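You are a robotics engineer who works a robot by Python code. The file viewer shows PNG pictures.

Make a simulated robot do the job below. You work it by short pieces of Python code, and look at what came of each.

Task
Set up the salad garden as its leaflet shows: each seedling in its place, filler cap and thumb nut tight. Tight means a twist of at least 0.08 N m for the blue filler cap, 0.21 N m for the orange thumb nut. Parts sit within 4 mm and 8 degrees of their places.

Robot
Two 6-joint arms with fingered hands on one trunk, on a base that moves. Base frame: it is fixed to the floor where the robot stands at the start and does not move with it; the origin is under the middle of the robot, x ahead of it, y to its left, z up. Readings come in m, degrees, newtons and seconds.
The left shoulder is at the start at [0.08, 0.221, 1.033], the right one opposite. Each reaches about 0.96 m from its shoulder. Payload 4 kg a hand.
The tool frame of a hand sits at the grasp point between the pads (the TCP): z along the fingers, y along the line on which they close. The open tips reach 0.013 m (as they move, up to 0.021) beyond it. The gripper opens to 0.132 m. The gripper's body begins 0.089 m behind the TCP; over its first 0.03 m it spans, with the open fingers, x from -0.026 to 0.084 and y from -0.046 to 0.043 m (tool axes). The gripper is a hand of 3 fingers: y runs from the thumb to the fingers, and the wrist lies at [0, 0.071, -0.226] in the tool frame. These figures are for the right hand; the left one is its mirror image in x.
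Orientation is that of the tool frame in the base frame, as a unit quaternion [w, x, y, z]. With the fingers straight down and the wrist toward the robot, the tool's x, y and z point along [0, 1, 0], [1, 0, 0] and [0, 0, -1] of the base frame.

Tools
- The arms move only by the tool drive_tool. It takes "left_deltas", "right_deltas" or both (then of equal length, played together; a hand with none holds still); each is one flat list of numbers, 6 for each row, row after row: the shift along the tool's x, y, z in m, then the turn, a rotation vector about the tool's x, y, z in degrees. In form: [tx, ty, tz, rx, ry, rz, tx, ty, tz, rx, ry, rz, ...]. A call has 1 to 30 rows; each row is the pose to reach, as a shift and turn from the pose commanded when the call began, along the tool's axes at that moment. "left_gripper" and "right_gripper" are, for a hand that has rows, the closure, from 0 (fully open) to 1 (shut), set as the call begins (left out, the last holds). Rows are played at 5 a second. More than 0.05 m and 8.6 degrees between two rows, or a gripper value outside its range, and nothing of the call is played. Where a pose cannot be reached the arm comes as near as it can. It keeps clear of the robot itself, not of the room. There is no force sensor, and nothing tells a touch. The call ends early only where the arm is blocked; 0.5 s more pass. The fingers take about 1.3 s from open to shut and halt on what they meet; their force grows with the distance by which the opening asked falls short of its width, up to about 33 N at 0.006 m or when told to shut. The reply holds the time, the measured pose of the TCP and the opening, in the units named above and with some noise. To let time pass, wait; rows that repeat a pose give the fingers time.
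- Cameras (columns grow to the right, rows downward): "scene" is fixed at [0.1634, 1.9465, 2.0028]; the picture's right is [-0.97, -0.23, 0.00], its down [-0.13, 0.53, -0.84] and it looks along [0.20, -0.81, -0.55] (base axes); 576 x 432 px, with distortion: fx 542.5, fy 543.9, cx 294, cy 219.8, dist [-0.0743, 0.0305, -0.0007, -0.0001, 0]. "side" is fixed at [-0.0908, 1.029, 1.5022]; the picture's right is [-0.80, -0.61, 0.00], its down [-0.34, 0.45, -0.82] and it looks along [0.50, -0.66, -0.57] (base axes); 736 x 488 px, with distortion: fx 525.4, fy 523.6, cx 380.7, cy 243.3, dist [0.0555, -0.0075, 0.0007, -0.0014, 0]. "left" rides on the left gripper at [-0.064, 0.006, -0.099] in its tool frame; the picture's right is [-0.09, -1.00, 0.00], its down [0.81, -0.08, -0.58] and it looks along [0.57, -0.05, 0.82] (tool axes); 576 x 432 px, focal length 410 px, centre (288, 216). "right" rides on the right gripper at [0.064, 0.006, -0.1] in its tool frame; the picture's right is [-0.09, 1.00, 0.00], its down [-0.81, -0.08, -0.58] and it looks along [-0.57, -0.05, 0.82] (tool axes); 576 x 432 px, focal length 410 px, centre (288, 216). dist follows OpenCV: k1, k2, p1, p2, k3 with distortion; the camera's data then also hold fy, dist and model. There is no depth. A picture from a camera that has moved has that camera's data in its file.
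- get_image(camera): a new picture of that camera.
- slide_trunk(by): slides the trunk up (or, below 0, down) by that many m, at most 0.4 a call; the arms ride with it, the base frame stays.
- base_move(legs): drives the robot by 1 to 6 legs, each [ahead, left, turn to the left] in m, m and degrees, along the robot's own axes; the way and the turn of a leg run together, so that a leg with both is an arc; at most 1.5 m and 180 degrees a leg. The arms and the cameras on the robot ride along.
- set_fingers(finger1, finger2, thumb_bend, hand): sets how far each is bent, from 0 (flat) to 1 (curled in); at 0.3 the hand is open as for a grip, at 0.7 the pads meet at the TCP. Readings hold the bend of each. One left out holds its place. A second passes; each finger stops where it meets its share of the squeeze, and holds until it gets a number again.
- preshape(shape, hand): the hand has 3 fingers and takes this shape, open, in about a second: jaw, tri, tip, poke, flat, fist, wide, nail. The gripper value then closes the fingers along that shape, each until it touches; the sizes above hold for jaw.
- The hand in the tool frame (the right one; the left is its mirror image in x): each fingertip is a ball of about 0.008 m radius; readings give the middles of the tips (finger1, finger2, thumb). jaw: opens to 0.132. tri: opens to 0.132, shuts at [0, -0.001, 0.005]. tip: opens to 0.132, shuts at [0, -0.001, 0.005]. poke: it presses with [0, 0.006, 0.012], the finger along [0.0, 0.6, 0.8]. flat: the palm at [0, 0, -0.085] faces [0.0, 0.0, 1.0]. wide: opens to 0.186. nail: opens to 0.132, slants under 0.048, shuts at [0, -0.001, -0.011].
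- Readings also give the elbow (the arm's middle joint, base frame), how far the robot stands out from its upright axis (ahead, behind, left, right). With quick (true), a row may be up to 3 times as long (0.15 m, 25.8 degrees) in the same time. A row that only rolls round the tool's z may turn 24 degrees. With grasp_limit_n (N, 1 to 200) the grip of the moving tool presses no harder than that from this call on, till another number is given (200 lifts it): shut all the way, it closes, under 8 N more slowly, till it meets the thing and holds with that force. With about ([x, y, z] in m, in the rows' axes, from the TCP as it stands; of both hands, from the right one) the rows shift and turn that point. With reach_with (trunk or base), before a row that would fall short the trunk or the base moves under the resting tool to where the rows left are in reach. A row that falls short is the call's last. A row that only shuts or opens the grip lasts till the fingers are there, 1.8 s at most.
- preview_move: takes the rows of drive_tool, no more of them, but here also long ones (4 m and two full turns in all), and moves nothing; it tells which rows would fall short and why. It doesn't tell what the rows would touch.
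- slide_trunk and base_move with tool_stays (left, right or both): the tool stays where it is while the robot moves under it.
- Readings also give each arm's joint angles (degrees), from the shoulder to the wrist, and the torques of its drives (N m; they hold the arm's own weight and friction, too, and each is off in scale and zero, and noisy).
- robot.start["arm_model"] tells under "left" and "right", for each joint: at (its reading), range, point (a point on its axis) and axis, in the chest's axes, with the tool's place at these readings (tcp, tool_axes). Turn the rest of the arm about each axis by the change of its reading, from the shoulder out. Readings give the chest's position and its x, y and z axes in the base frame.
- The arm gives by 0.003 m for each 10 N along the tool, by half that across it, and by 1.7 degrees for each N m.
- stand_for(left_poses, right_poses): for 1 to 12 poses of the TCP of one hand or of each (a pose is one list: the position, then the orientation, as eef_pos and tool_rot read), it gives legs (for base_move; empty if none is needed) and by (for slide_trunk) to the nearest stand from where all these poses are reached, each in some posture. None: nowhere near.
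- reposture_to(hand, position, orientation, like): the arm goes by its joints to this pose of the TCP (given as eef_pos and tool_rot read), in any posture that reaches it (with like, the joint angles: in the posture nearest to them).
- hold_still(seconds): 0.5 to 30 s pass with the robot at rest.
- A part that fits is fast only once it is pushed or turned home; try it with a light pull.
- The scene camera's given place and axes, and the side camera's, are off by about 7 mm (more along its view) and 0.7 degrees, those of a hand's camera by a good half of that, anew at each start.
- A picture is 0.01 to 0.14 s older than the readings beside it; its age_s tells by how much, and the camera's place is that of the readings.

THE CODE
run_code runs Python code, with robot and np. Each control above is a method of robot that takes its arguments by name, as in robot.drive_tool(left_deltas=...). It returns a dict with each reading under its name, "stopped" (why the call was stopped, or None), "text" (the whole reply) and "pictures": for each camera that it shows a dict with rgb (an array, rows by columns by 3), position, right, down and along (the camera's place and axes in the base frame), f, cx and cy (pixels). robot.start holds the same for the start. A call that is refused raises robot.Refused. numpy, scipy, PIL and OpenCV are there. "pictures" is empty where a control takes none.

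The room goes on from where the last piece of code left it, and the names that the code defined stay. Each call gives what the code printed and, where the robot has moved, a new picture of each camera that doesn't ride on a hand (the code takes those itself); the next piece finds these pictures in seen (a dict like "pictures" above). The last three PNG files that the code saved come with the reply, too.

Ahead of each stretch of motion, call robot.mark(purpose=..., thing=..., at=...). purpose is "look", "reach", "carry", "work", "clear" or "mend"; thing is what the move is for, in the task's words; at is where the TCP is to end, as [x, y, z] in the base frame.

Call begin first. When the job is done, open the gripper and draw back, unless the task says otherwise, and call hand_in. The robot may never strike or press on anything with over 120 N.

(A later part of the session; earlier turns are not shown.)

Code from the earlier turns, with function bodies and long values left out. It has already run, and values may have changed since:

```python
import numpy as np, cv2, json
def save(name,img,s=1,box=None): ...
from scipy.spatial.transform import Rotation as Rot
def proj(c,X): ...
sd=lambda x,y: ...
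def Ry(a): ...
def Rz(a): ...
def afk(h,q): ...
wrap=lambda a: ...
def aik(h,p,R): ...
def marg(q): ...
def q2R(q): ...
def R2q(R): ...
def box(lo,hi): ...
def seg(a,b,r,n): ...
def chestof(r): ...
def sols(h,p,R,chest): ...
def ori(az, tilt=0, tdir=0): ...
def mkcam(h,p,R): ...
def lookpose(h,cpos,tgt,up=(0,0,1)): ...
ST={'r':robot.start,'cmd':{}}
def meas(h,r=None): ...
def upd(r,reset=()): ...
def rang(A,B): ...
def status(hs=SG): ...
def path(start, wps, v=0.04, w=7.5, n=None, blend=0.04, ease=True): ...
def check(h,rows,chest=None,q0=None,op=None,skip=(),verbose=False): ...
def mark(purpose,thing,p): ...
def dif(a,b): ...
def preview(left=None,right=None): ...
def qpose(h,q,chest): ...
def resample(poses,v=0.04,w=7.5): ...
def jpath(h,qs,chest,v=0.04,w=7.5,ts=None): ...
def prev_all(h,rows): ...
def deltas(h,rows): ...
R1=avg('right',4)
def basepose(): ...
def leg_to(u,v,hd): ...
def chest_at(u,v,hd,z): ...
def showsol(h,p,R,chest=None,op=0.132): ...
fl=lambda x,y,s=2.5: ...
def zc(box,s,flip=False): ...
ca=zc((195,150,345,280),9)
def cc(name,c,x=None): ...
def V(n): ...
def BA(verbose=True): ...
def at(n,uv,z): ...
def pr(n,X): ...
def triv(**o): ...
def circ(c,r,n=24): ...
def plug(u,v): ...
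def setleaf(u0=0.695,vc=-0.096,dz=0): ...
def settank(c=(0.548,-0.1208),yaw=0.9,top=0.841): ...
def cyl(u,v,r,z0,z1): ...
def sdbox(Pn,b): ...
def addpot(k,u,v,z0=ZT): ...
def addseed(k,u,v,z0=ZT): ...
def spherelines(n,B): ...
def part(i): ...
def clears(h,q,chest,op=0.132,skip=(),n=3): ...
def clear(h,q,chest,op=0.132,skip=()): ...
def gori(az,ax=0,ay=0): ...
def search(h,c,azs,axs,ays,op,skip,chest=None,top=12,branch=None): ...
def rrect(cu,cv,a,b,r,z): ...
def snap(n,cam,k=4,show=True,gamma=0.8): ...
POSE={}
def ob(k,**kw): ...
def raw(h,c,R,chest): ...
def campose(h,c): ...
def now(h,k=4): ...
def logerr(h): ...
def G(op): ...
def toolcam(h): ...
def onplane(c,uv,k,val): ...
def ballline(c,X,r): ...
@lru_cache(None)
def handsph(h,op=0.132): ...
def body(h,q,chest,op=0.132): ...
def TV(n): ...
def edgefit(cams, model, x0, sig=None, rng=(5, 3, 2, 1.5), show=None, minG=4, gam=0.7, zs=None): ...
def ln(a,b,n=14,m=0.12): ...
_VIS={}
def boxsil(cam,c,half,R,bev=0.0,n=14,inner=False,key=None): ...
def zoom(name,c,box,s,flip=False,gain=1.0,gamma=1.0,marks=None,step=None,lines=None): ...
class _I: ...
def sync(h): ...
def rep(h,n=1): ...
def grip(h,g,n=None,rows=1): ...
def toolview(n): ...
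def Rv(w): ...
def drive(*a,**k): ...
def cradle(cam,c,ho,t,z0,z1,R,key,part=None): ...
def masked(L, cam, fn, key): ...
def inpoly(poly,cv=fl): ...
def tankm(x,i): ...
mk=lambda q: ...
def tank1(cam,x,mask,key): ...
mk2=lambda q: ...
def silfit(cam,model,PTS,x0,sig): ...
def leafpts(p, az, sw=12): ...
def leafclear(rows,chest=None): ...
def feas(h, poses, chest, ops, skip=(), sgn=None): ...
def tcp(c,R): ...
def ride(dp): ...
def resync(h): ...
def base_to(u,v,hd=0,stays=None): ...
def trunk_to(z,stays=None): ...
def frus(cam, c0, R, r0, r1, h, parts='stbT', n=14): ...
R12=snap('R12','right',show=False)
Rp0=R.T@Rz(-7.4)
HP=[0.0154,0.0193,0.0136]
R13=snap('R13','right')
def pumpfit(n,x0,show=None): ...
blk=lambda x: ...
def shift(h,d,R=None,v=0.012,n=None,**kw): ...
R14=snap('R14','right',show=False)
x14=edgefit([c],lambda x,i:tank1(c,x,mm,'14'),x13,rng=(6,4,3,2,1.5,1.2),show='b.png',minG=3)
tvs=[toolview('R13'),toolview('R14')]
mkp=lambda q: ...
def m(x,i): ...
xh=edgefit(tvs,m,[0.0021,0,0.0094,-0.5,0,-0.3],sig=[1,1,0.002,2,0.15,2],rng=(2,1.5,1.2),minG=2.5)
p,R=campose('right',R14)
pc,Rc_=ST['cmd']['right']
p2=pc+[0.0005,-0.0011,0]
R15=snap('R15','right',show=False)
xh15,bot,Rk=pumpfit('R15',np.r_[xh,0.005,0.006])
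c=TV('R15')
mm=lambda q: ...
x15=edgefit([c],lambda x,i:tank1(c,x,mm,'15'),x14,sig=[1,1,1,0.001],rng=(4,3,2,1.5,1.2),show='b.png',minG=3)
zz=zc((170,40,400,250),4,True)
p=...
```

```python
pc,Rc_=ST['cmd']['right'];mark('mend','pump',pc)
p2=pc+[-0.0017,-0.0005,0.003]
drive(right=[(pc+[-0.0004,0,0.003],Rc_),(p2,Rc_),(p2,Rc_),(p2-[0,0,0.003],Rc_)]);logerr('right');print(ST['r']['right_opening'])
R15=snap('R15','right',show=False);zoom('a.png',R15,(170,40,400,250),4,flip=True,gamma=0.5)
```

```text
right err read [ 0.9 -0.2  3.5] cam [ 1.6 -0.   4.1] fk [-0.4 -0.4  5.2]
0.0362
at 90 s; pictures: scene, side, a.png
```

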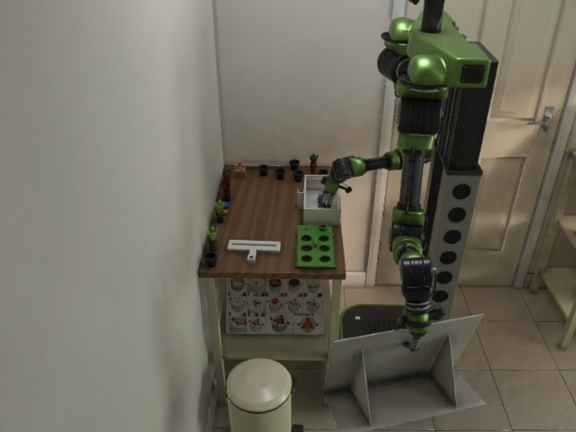

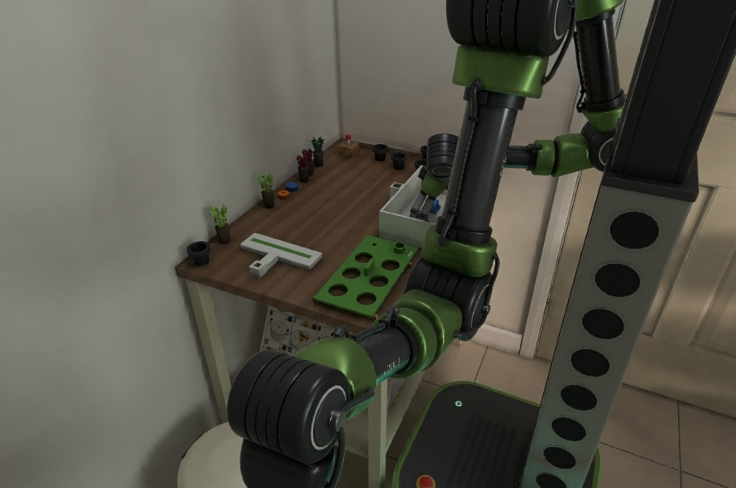

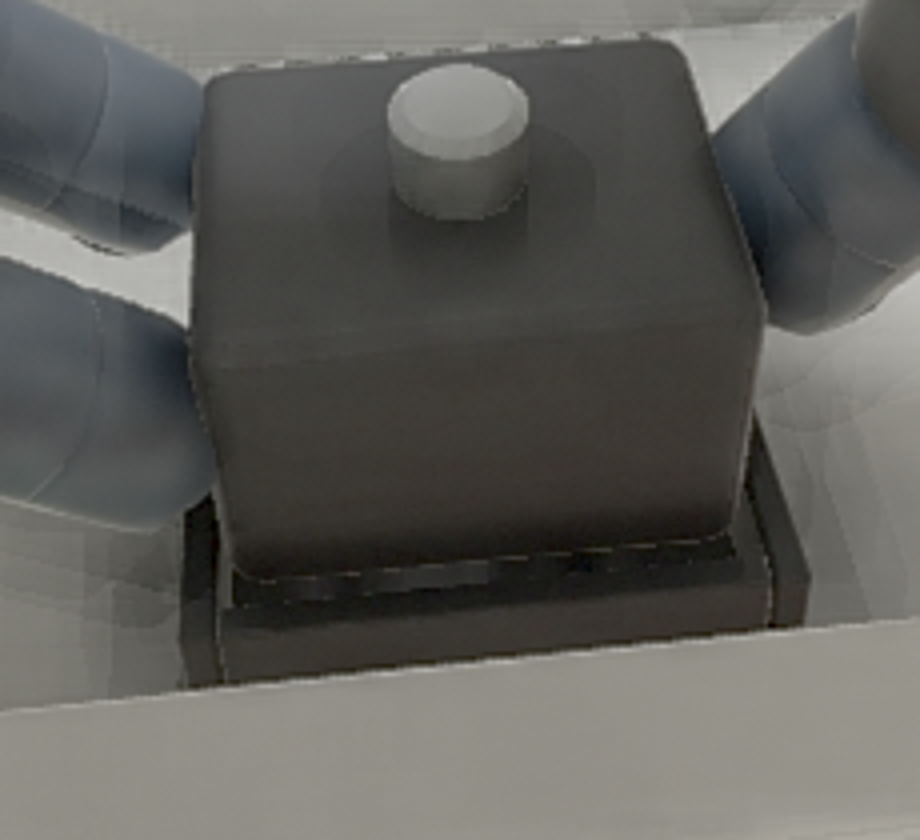

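```python
print('grasp',POSE['R12'][0],campose('right',R12)[0],'now',meas('right')[0],campose('right',R15)[0],ST['cmd']['right'][0])
print('R14',POSE['R14'][0],campose('right',R14)[0])
xh15,bot,Rk=pumpfit('R15',xh15,'a.png');print('bottom',bot,'rot',np.degrees(Rot.from_matrix(Rk).as_rotvec()))
c=TV('R15');mm=lambda q:inpoly([(540,480),(930,480),(915,795),(570,835)])(q)|inpoly([(1280,440),(1440,440),(1440,785),(1280,795)])(q)|inpoly([(400,895),(1440,820),(1440,1080),(400,1080)])(q)
x15=edgefit([c],lambda x,i:tank1(c,x,mm,'15'),x15,sig=[1,1,1,0.001],rng=(4,3,2,1.5,1.2),minG=3);print('cradle',blk(x15),'diff mm',(bot-blk(x15))*1000)
zoom('b.png',R15,(170,60,400,130),6,flip=True,gamma=0.35)
print(ST['r']['right_joint torques'])
```

```text
grasp [0.9269 0.1142 0.785 ] [0.9283 0.1136 0.7835] now [ 0.5156 -0.0583  0.7996] [ 0.5164 -0.0581  0.8002] [ 0.5147 -0.058   0.7961]
R14 [ 0.5168 -0.0576  0.8037] [ 0.5163 -0.0581  0.8037]
fit n 73 / 84 med px 0.25 p85 0.55 x [ 0.0019  0.0003  0.0078  0.8703 -5.2976  0.4078  0.0048  0.006 ]
bottom [ 0.5184 -0.0575  0.7787] rot [ 0.9401 -5.7845  0.3667]
fit n 35 / 116 med px 0.25 p85 0.45 x [ 0.5275 -0.1604 -0.5712 -0.0127]
cradle [ 0.5283 -0.0652  0.7648] diff mm [-9.91    7.7206 13.8985]
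[-0.1, -1.12, 1.79, 4.76, -0.43, 0.2, -0.22]
at 90 s; pictures: a.png, b.png
```

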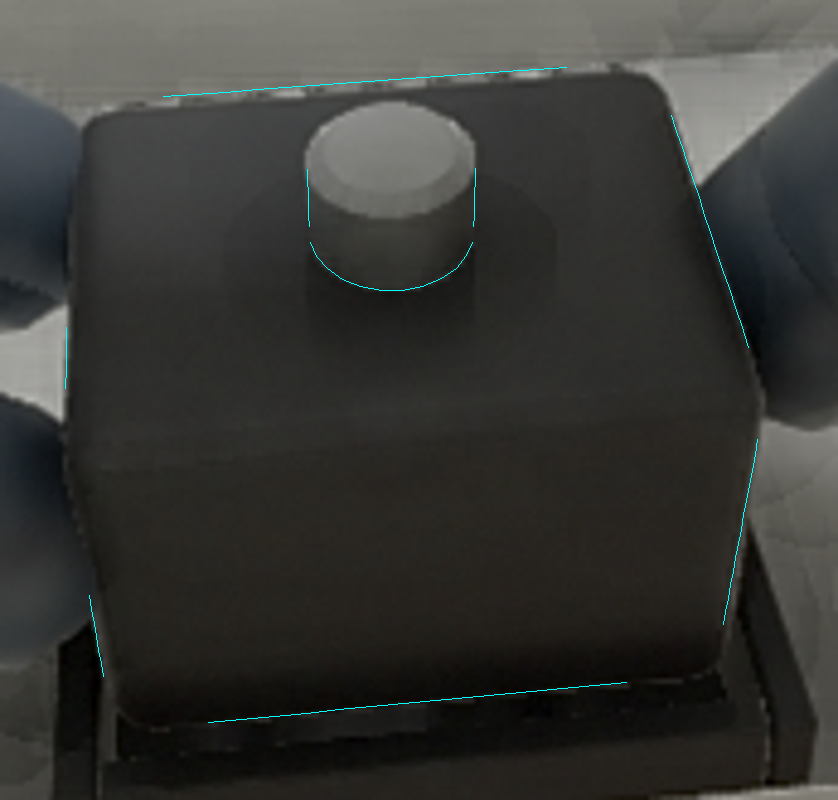

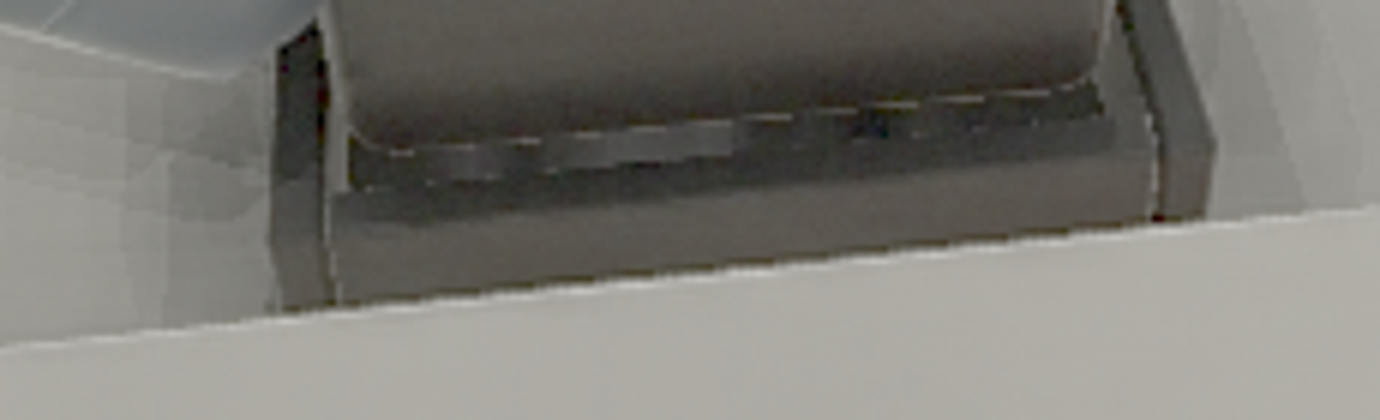

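```python
pc,Rc_=ST['cmd']['right'];piv=np.array([0.002,0,-0.021])
Rn=Ry(4)@Rc_;pn=pc+piv-Ry(4)@piv+[-0.002,0,0]
drive(right=[(pc+[-0.0003,0,0.0025],Rc_),(pn+[0,0,0.0025],Rn),(pn+[0,0,0.0015],Rn),(pn-[0,0,0.001],Rn)]);logerr('right');print(ST['r']['right_opening'],ST['r']['right_joint torques'])
R15=snap('R15','right',show=False);zoom('a.png',R15,(170,40,400,250),4,flip=True,gamma=0.5)
```

```text
right err read [ 1.6 -0.7  1.1] cam [ 0.6 -2.6  1. ] fk [ 0.7 -0.1  1.3]
0.0362 [-1.53, 0.47, 2.1, 6.61, -0.68, -0.11, -0.1]
at 92 s; pictures: scene, side, a.png
```

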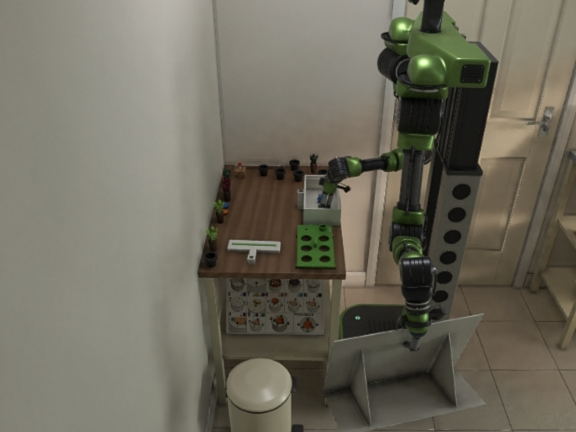

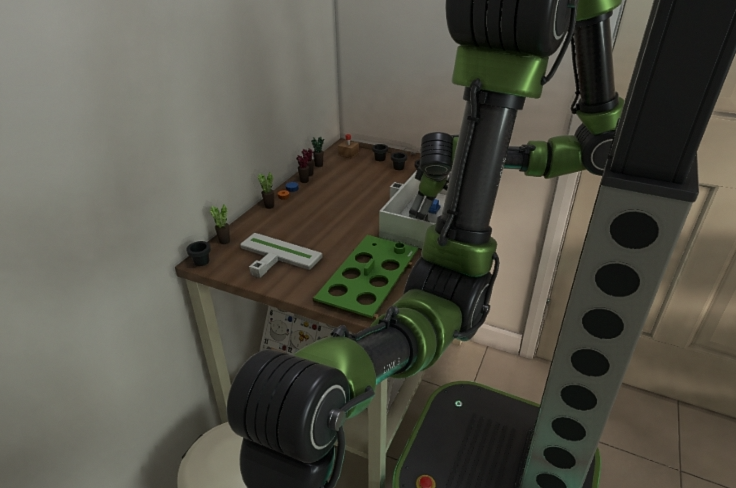

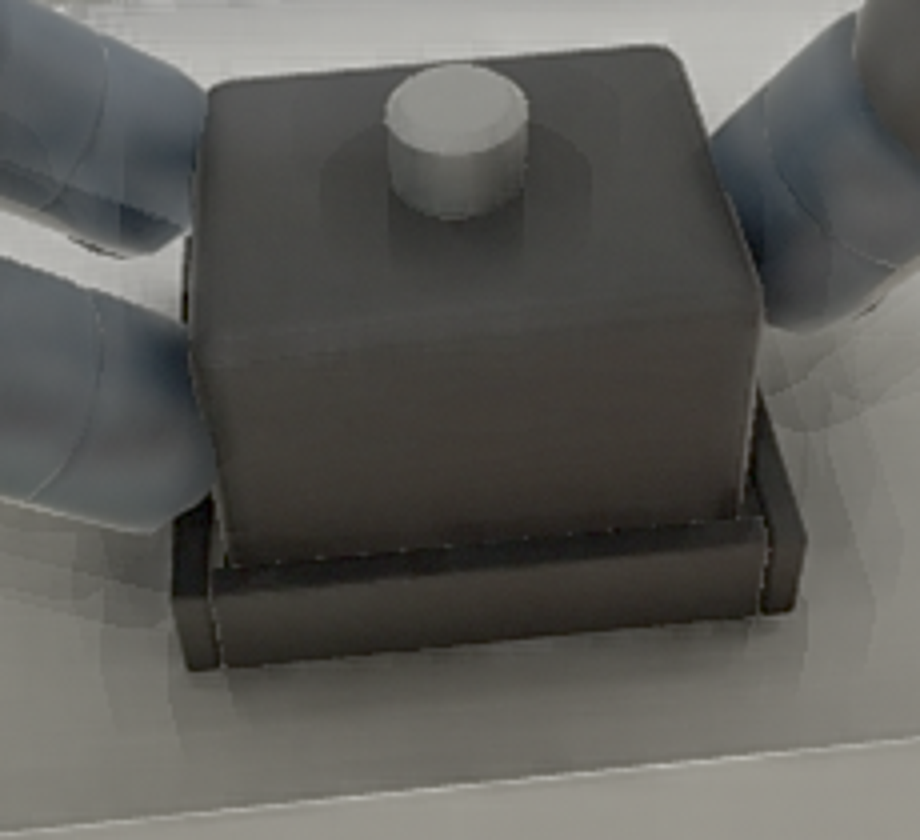

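```python
mark('carry','pump',ST['cmd']['right'][0]-[0,0,0.004])
shift('right',[0,0,-0.004],n=2);logerr('right');print(ST['r']['right_joint torques'])
mark('clear','pump',[0.53,-0.03,0.89])
grip('right',G(0.05));logerr('right')
R16=snap('R16','right')
```

```text
right err read [ 2.8 -1.1  2.4] cam [ 1.6 -0.3  1.1] fk [1.1 0.  2.2]
[-0.87, -1.06, 1.61, 6.45, -0.49, -0.01, -0.24]
opening 0.0504 tips [[0.0108, 0.0325, 0.0052], [-0.0118, 0.0325, 0.0045], [0.0001, -0.0332, 0.004]]
right err read [ 0.2 -1.1  0.4] cam [ 0.2 -0.7  0.4] fk [ 0.7 -0.1  1.5]
at 93 s; pictures: scene, side, R16.png
```

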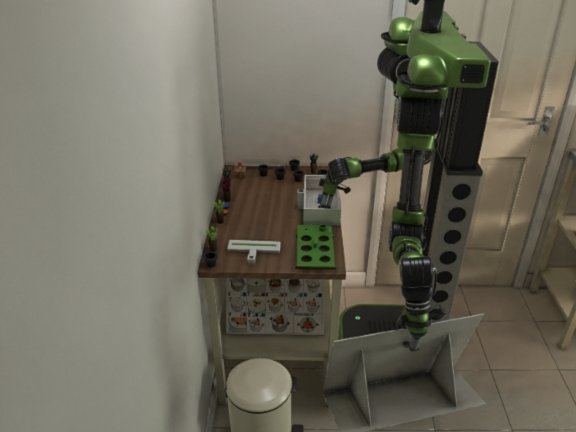

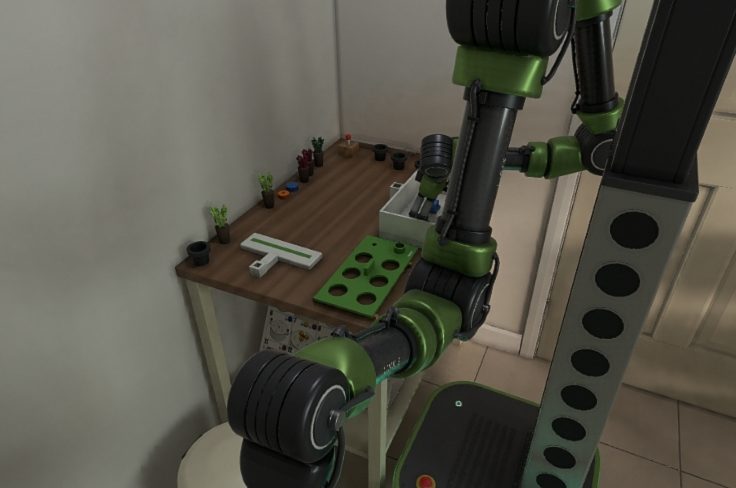

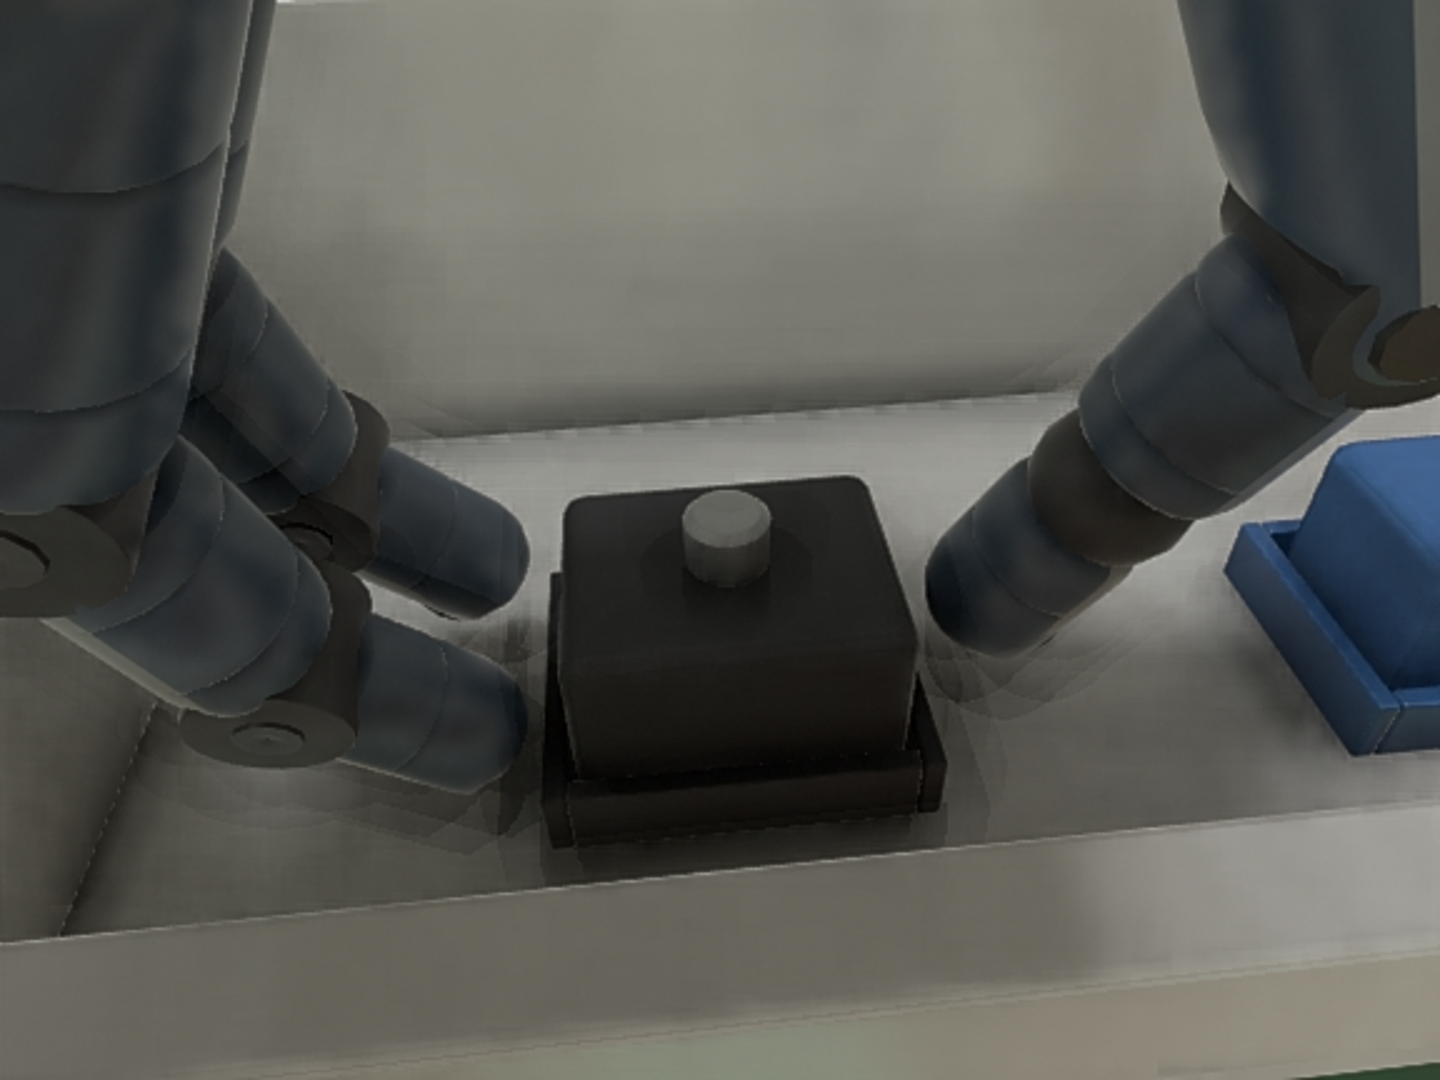

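```python
_VIS.clear();c=TV('R16')
mm=lambda q:inpoly([(560,470),(925,460),(912,750),(575,780)])(q)|inpoly([(1295,420),(1440,420),(1440,685),(1395,690),(1290,560)])(q)
x16=edgefit([c],lambda x,i:tank1(c,x,mm,'16'),[0.5175,-0.155,-0.4,-0.001],rng=(7,4,3,2,1.5,1.2),minG=3,show='b.png');print('cradle',blk(x16))
mk3=inpoly([(540,690),(950,660),(950,900),(540,900)])
def m(x,i):
    Rr=Rv(x[3:6]);return masked(boxsil(c,x[:3],HP,Rr,0.002,key='hp'),c,mk3,'hpm')+frus(c,x[:3]+Rr[:,2]*HP[2],Rr,0.0049,0.0049,0.006,'sb',6)
xq=edgefit([c],m,[0.5165,-0.0595,0.7815,0,0,0],sig=[1,1,1,1,1,3],rng=(8,5,3,2,1.5,1.2),minG=2.5,show='a.png');print('pump bottom rel. cradle top mm',(xq[:3]-[0,0,HP[2]]-blk(x16))*1000)
```

```text
fit n 102 / 162 med px 0.17 p85 0.42 x [ 0.5171 -0.154  -0.3319 -0.0005]
cradle [ 0.5175 -0.0588  0.777 ]
fit n 66 / 66 med px 0.22 p85 0.46 x [ 0.5141 -0.0586  0.7838  0.2583  1.4145 -0.5253]
pump bottom rel. cradle top mm [-3.3341  0.2785 -6.7584]
at 93 s; pictures: b.png, a.png
```

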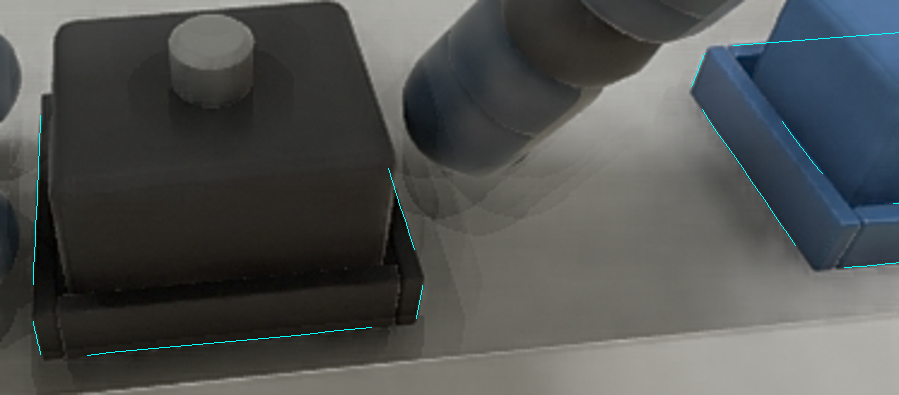

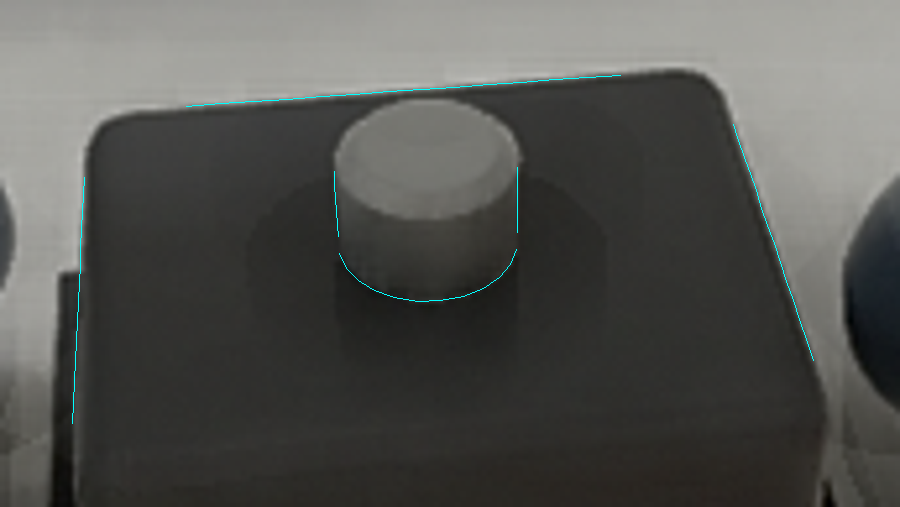

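```python
pc,Rc_=ST['cmd']['right']
Rd=gori(180.8)
rows=path((pc,Rc_),[(pc+[0.003,0,0.085],gori(92,0,-12)),([0.535,0.06,0.905],gori(135,0,-5)),([0.546,0.165,0.885],Rd)],v=0.035,w=7,blend=0.03);check('right',rows,op=0.05)
mark('reach','deck',[0.546,0.18,0.795])
drive(right=rows);logerr('right')
R17=snap('R17','right')
```

```text
right rows 17 clear (0.013, 'tankL', 'finger', 0) joint margin 12.1 max step 5.5 end q [ -47.  -10.    0.  121.  -28.  -81. -137.]
right err read [-0.1 -1.2 -0.2] cam [-1.7 -0.6  0.9] fk [-3.1 -0.7  1.2]
at 97 s; pictures: scene, side, R17.png
```

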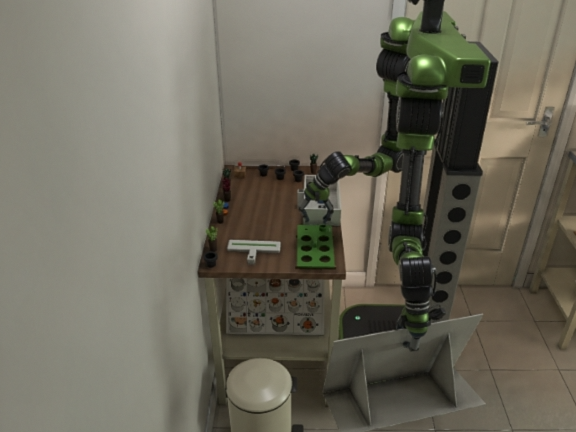

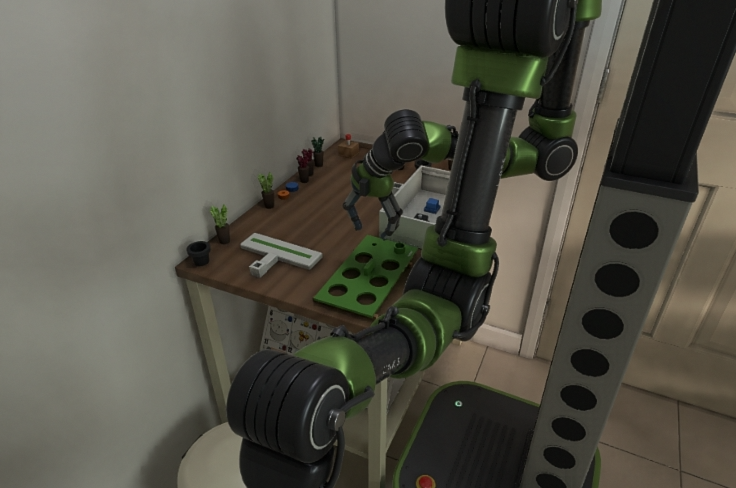

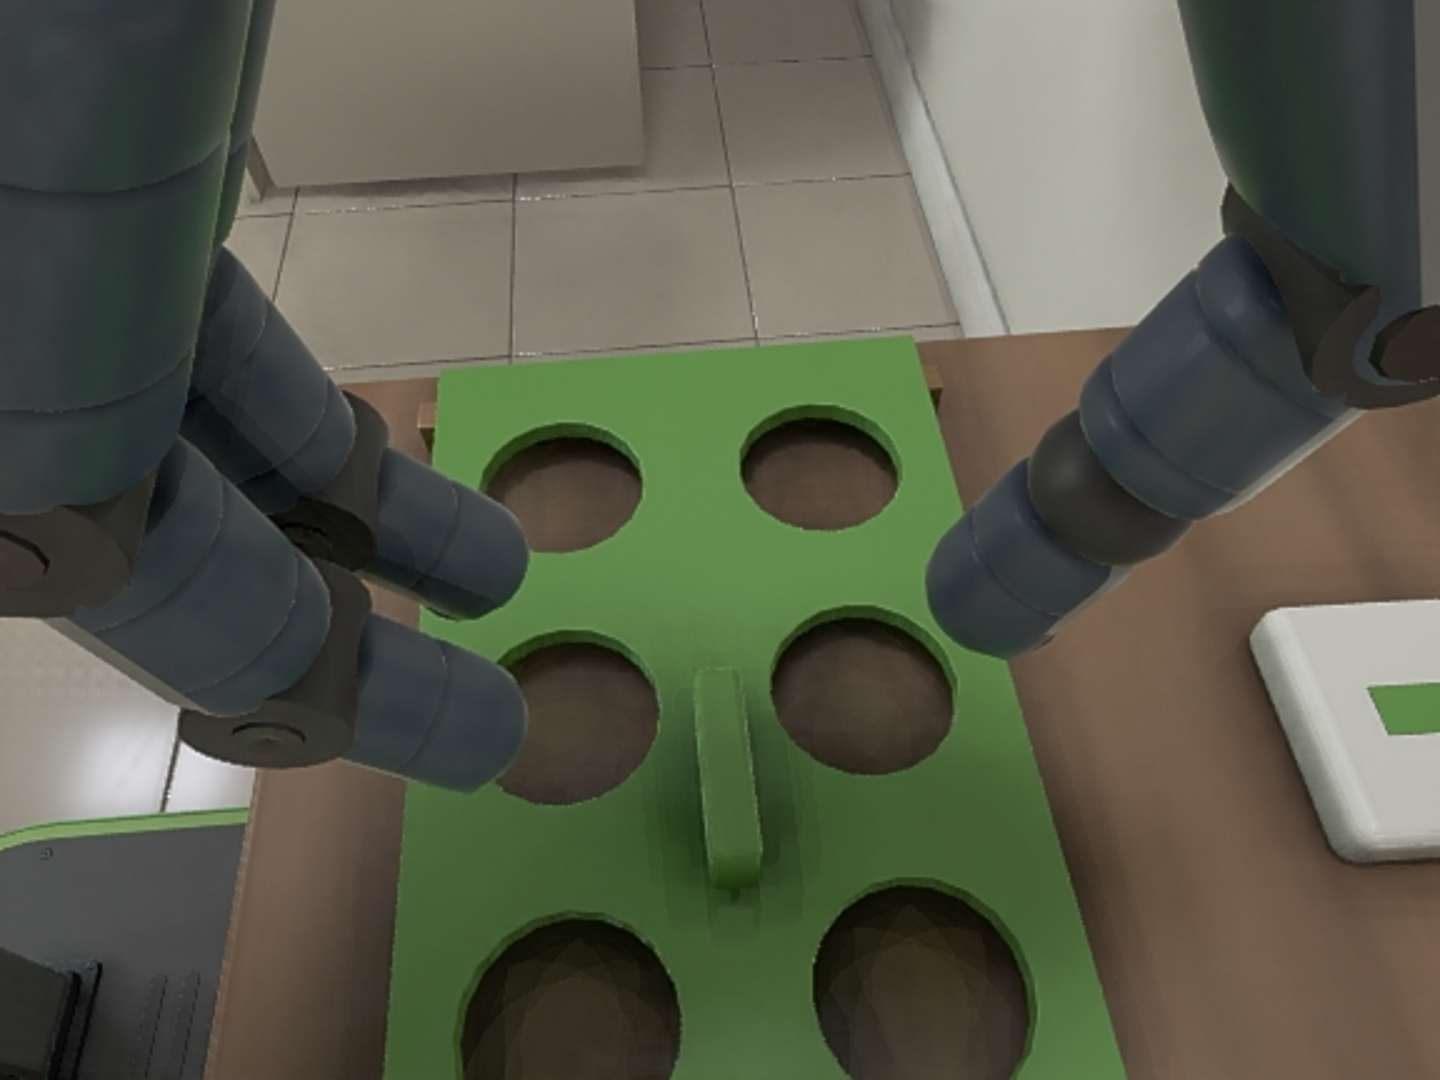

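```python
def fmask(h,op,grow=0.002):
    H=handsph(h,round(op,3))[16:];tc=toolcam(h);m=np.zeros((432,576),np.uint8)
    for k in range(3):
        F=H[11*k:11*k+11]
        for a,b in zip(F[:-1],F[1:]):
            for s in np.linspace(0,1,4):
                x=a+s*(b-a)
                if (x[:3]-tc['position'])@tc['along']>0.03: cv2.fillConvexPoly(m,ballline(tc,x[:3],x[3]+grow).round().astype(np.int32),1)
    return lambda q:m[np.clip(q[:,1].round().astype(int),0,431),np.clip(q[:,0].round().astype(int),0,575)]>0
def arc(c,r,a0,a1,n=14,R=np.eye(3)): a=np.radians(np.linspace(a0,a1,n));return np.c_[r*np.cos(a),r*np.sin(a),0*a]@R.T+c
def holearcs(cam,c,r,t,R=np.eye(3),n=14,w=75):
    o=R.T@(cam['position']-c);ph=np.degrees(np.arctan2(o[1],o[0]));return [arc(c,r,ph-w,ph+w,n,R),arc(c-R[:,2]*t,r,ph+180-w+15,ph+180+w-15,n,R)]
# deck dims: a,b half sizes, t, hole u, hole v0, pitch, r
def deckm(cam,c,R,d,key,holes=True):
    L=boxsil(cam,c-R[:,2]*d[2]/2,[d[0],d[1],d[2]/2],R,0,n=24,key=key)
    L=[l for l in L if np.linalg.norm(l[0]-l[-1])>0.02]
    if holes:
        for su in(1,-1):
            for k in range(3):L+=holearcs(cam,c+R@[su*d[3],d[4]-k*d[5],0],d[6],d[2],R)
    return L
_VIS.clear();names=['R17','R2','R1','S0','C0'];cams=[TV(n) for n in names]
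MKS=[fmask('right',0.05),lambda q:fmask('right',0.132)(q)|inpoly([(400,1080),(586,870),(1200,1080)])(q),lambda q:fmask('right',0.132)(q)|inpoly([(325,783),(574,530),(1400,640),(1400,1080),(380,980)])(q),lambda q:q[:,0]<0,lambda q:q[:,0]<0]
xd=edgefit(cams,lambda x,i:masked(deckm(cams[i],np.array([x[0],x[1],x[3]]),Rz(x[2]),x[4:],('d',i)),cams[i],MKS[i],('dm',i)),[0.546,0.178,1.0,0.778,0.0695,0.134,0.0045,0.036,0.086,0.063,0.0215],rng=(6,4,3,2,1.5),minG=4)
XD=xd;c=cams[0];Rk=Rz(xd[2]);dc=np.array([xd[0],xd[1],xd[3]])
cams2=[TV('R17'),TV('S0'),TV('C0')];_VIS.clear()
print('handle',[ (Rk.T@(at('R17',fl(*p),0.799)-dc)) for p in[(693,670),(738,667),(762,850),(708,855)]],Rk.T@(at('R17',fl(735,888),xd[3])-dc))
print('small hole',Rk.T@(at('R2',fl(348,1047),xd[3])-dc),Rk.T@(at('R1',fl(409,685),xd[3])-dc),'neck top',Rk.T@(triv(R1=fl(297,761),S0=sd(838,612),C0=ca(1150,685))[0]-dc))
zoom('a.png',R17,(120,0,440,310),3.3,flip=True,lines=[proj(c,l) for l in deckm(c,dc,Rk,xd[4:],None)])
zoom('b.png',R1,(400,50,576,200),6,flip=True,gamma=0.8,lines=[proj(cams[2],l) for l in deckm(cams[2],dc,Rk,xd[4:],None)])
```

```text
fit n 730 / 1007 med px 0.24 p85 0.6 x [ 0.5465  0.1794  0.7934  0.778   0.0693  0.134  -0.0001  0.0346  0.0881  0.0651  0.0205]
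handle [array([-0.006 ,  0.0209,  0.021 ]), array([0.0034, 0.0206, 0.021 ]), array([ 0.0038, -0.0179,  0.021 ]), array([-0.0064, -0.0178,  0.021 ])] [-0.0012 -0.0184  0.    ]
small hole [ 0.0355 -0.102   0.    ] [ 0.0355 -0.1022  0.    ] neck top [-0.0305 -0.1028  0.0168]
at 97 s; pictures: a.png, b.png
```

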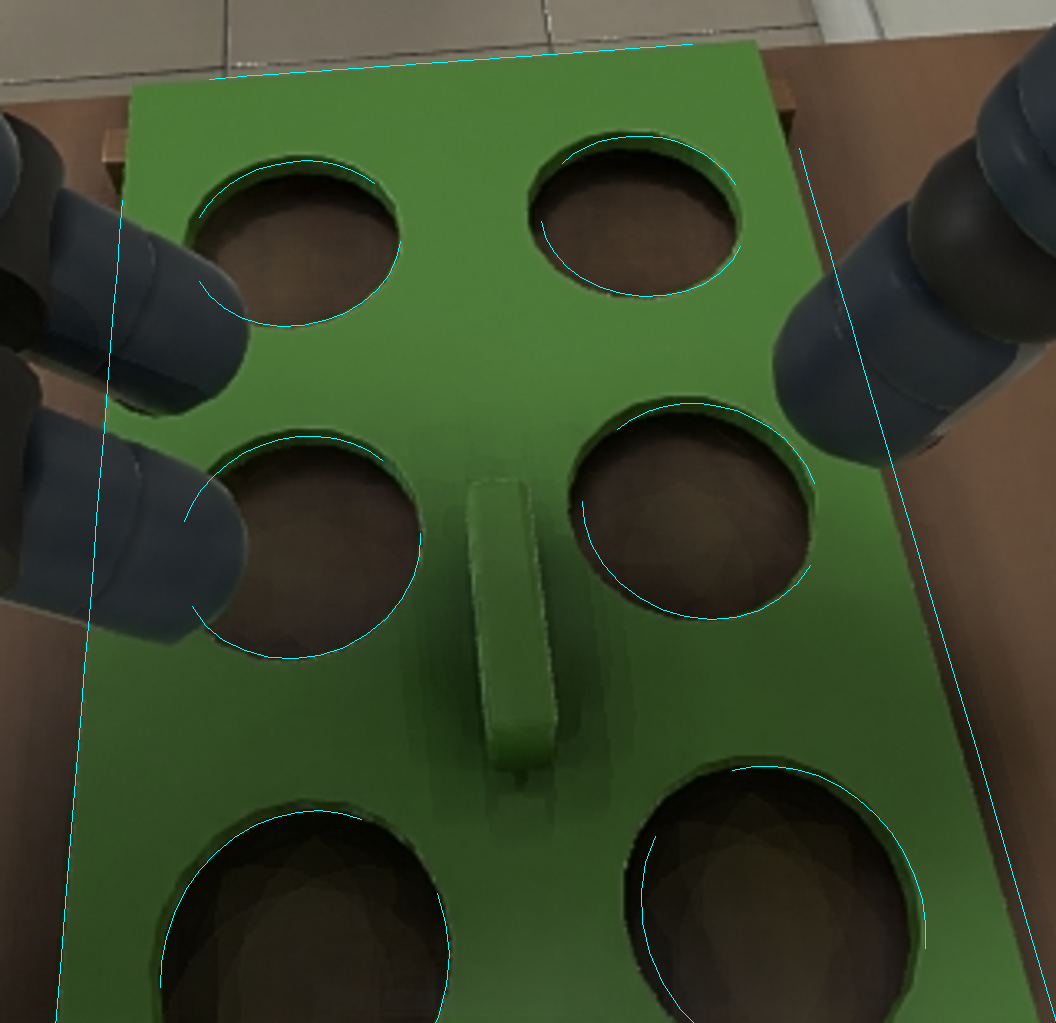

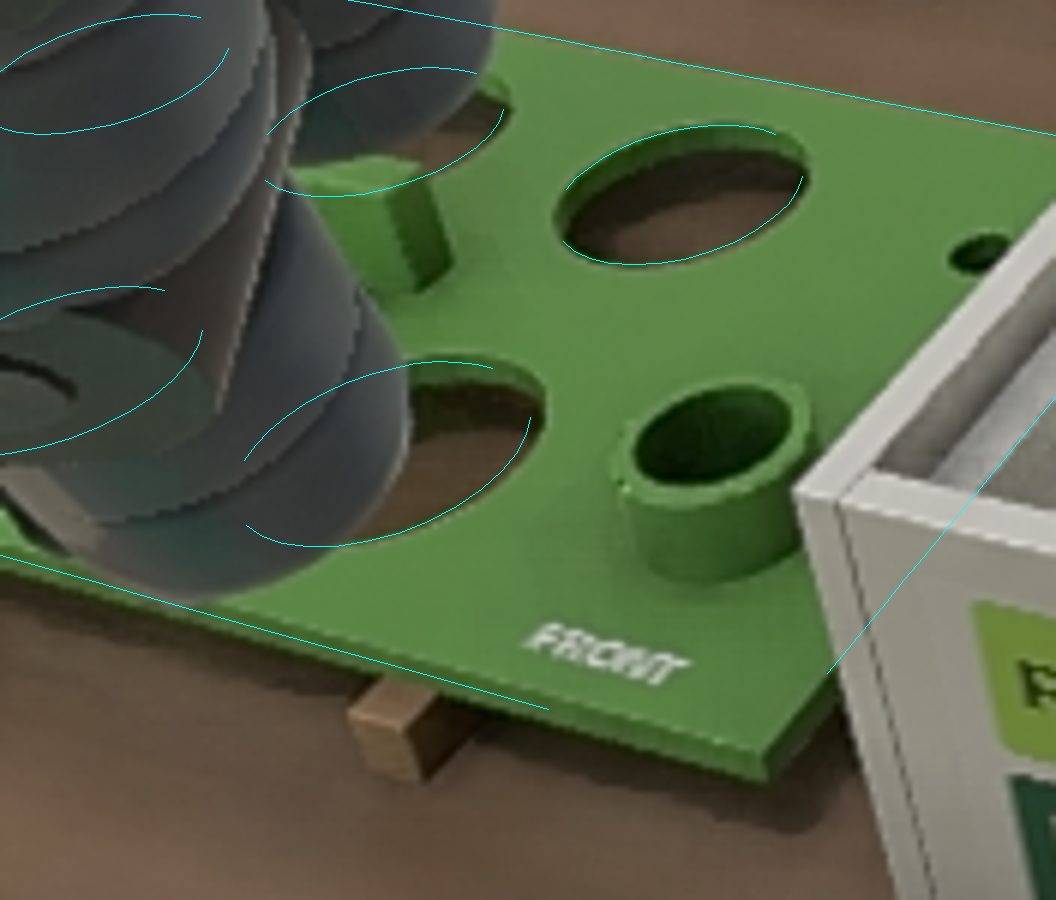

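```python
def chroma(c,k=1):
    d=dict(c);a=np.asarray(c['rgb'],float)+3;g=a[...,k]/a.sum(2);g=np.clip((g-0.33)/(0.47-0.33),0,1)*255;d['rgb']=np.dstack([g,g,g])*0.6;return d
_VIS.clear();cg=[chroma(c) for c in cams[:3]]+cams[3:]
off=lambda x,i:np.r_[x[11+3*i:14+3*i]] if i<3 else np.zeros(3)
xd=edgefit(cg,lambda x,i:masked(deckm(cams[i],np.array([x[0],x[1],x[3]])+off(x,i),Rz(x[2]),x[4:11],('d',i),holes=i<3),cams[i],MKS[i],('dm',i)),[0.5455,0.1794,0.8,0.778,0.0685,0.134,0.0045,0.035,0.088,0.065,0.0212]+[0]*9,sig=[1,1,5,1,1,1,0.001,1,1,1,1]+[0.001]*9,rng=(4,3,2,1.5),minG=6,gam=1.0)
XD=xd[4:11];c=cams[0];Rk=Rz(xd[2]);dc=np.array([xd[0],xd[1],xd[3]])+xd[11:14]
print('handle',[ (Rk.T@(at('R17',fl(*p),0.799)-dc)) for p in[(693,670),(738,667),(762,850),(708,855)]],Rk.T@(at('R17',fl(735,888),dc[2])-dc))
zoom('a.png',R17,(120,0,440,310),3.3,flip=True,lines=[proj(c,l) for l in deckm(c,dc,Rk,XD,None)])
dc1=np.array([xd[0],xd[1],xd[3]])+xd[17:20];zb=zc((400,50,576,200),6,True)
print('handle end in R1',[onplane(cams[2],zb(*p),1,dc1[1]-0.0194) -dc1 for p in[(385,192),(420,165),(412,292),(452,258)]])
print('neck',[Rk.T@(onplane(cams[2],zb(*p),2,dc1[2]+0.0145)-dc1) for p in[(713,437),(615,470),(812,405),(638,455),(790,415)]],Rk.T@(onplane(cams[2],zb(715,580),2,dc1[2])-dc1))
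# tank rim from R10 and R4
for n,pp_ in(('R10',[(672,37),(1069,886),(660,52),(1022,862)]),('R4',[(899,432),(411,886),(866,428),(412,845)])):print(n,[at(n,fl(*p),0.842) for p in pp_])
```

```text
fit n 468 / 668 med px 0.21 p85 0.48 x [ 0.5474  0.1783  0.8746  0.7804  0.0677  0.1294  0.0072  0.0337  0.0853  0.0642  0.0205 -0.0022  0.0025  0.0006 -0.     -0.0004  0.0001 -0.0028
 -0.0003  0.0005]
handle [array([-0.0047,  0.0194,  0.018 ]), array([0.0047, 0.0192, 0.018 ]), array([ 0.0051, -0.0193,  0.018 ]), array([-0.0051, -0.0193,  0.018 ])] [-0.     -0.0207  0.    ]
handle end in R1 [array([-0.0015, -0.0194,  0.0197]), array([ 0.006 , -0.0194,  0.0198]), array([-0.0028, -0.0194,  0.0002]), array([ 0.0062, -0.0194,  0.0005])]
neck [array([-0.0306, -0.1027,  0.0145]), array([-0.0405, -0.0938,  0.0145]), array([-0.0206, -0.1121,  0.0145]), array([-0.0369, -0.0948,  0.0145]), array([-0.0233, -0.1104,  0.0145])] [-0.0429 -0.1087  0.    ]
R10 [array([0.5935, 0.0266, 0.842 ]), array([ 0.5921, -0.2532,  0.842 ]), array([0.5877, 0.019 , 0.842 ]), array([ 0.5862, -0.2473,  0.842 ])]
R4 [array([ 0.6247, -0.2595,  0.842 ]), array([ 0.4763, -0.2623,  0.842 ]), array([ 0.62  , -0.2529,  0.842 ]), array([ 0.4811, -0.2562,  0.842 ])]
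at 97 s; pictures: a.png
```

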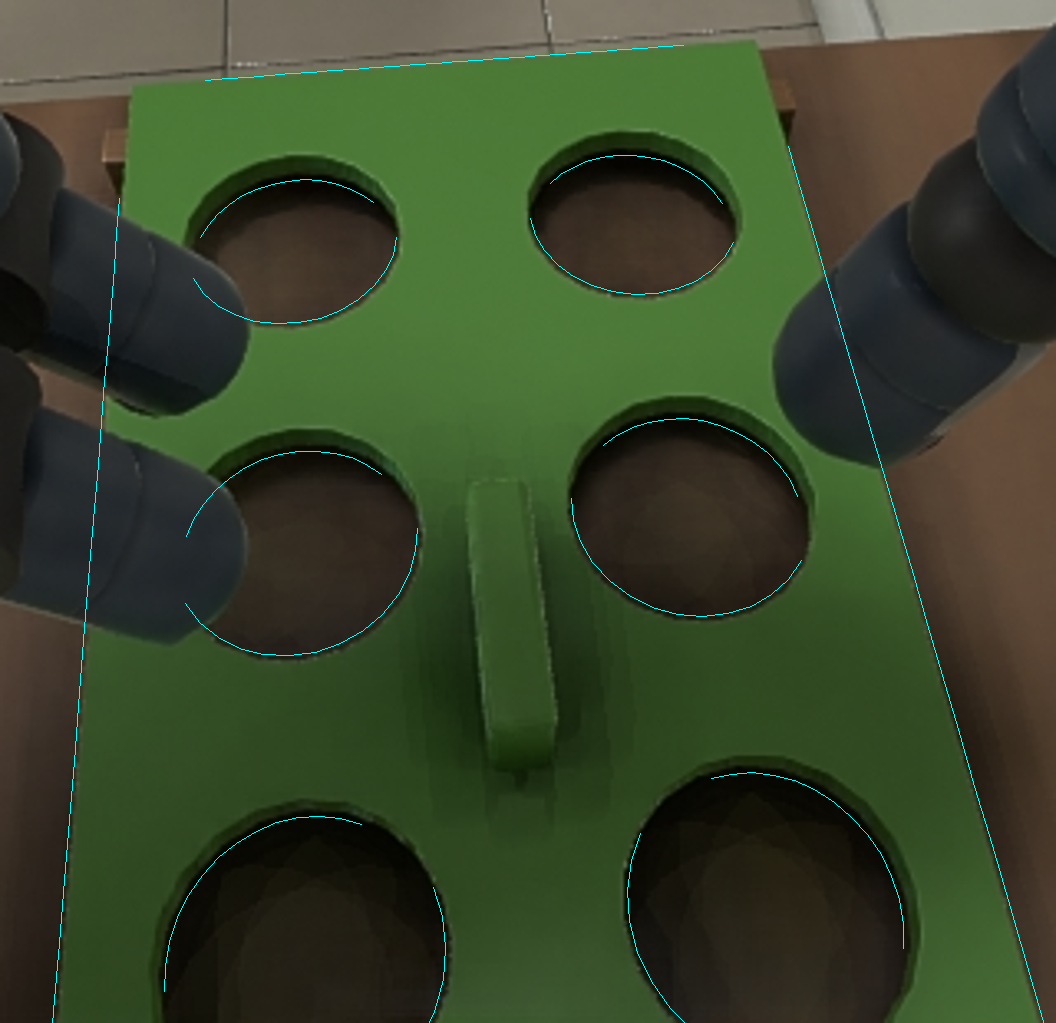

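```python
cs=[at('R17',fl(*p),0.778) for p in[(440,371),(913,335),(384,1075),(1128,1075)]];print(cs)
_VIS.clear();c=TV('R17');fm=fmask('right',0.05)
def holes_top(cam,c0,R,d,key,mask):
    L=[]
    for su in(1,-1):
        for k in range(3):L.append(holearcs(cam,c0+R@[su*d[0],d[1]-k*d[2],0],d[3],0.0045,R,w=80)[0])
    for su in(1,-1):L.append(ln(c0+R@[su*d[4],d[5],0],c0+R@[su*d[4],-0.06,0],30,0.02))
    L.append(ln(c0+R@[d[4],d[5],0],c0+R@[-d[4],d[5],0],20,0.05))
    return masked(L,cam,mask,key)
xe=edgefit([c],lambda x,i:holes_top(c,np.array([x[0],0.1795,0.778]),Rz(x[1]),x[2:],'h',fm),[0.545,0.85,0.0343,0.088,0.0652,0.0213,0.0678,0.133],rng=(3,2,1.5))
print('handle',[at('R17',fl(*p),0.7975) for p in[(693,670),(738,667),(762,850),(708,855)]],at('R17',fl(735,888),0.778))
```

```text
[array([0.4753, 0.3119, 0.778 ]), array([0.6116, 0.3145, 0.778 ]), array([0.478 , 0.1325, 0.778 ]), array([0.6146, 0.1213, 0.778 ])]
fit n 101 / 119 med px 0.16 p85 0.32 x [0.5453 0.8359 0.0339 0.0885 0.065  0.0211 0.0682 0.1339]
handle [array([0.5402, 0.201 , 0.7975]), array([0.5497, 0.2009, 0.7975]), array([0.5506, 0.1621, 0.7975]), array([0.5404, 0.162 , 0.7975])] [0.5456 0.161  0.778 ]
at 97 s; pictures: none, as the robot has not moved
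```

```python
sync('right');Rd=gori(180.84);pd=np.array([0.5453,0.178,0.7945])
rows=path(ST['cmd']['right'],[(pd+[0,0,0.04],Rd),(pd,Rd)],v=0.018,blend=0.012);check('right',rows,op=0.03,skip=('deckh',))
drive(right=rows,rg=G(0.028));logerr('right')
R18=snap('R18','right',show=False)
grip('right',1.0,200);logerr('right')
R19=snap('R19','right')
```

```text
right rows 7 clear (0.003, 'deck', 'finger', 6) joint margin 27.3 max step 2.6 end q [ -48.  -10.    0.  106.  -31.  -69. -128.]
right err read [ 2.   0.3 -1.1] cam [ 1.7  0.2 -1.7] fk [0.7 1.  1.3]
opening 0.0064 tips [[0.012, 0.0119, 0.0048], [-0.0131, 0.0119, 0.0048], [-0.0002, -0.0087, 0.0032]]
right err read [ 1.9 -0.8 -0.5] cam [ 3.  -1.1 -1. ] fk [ 0.1  0.2 -0. ]
at 101 s; pictures: scene, side, R19.png
```

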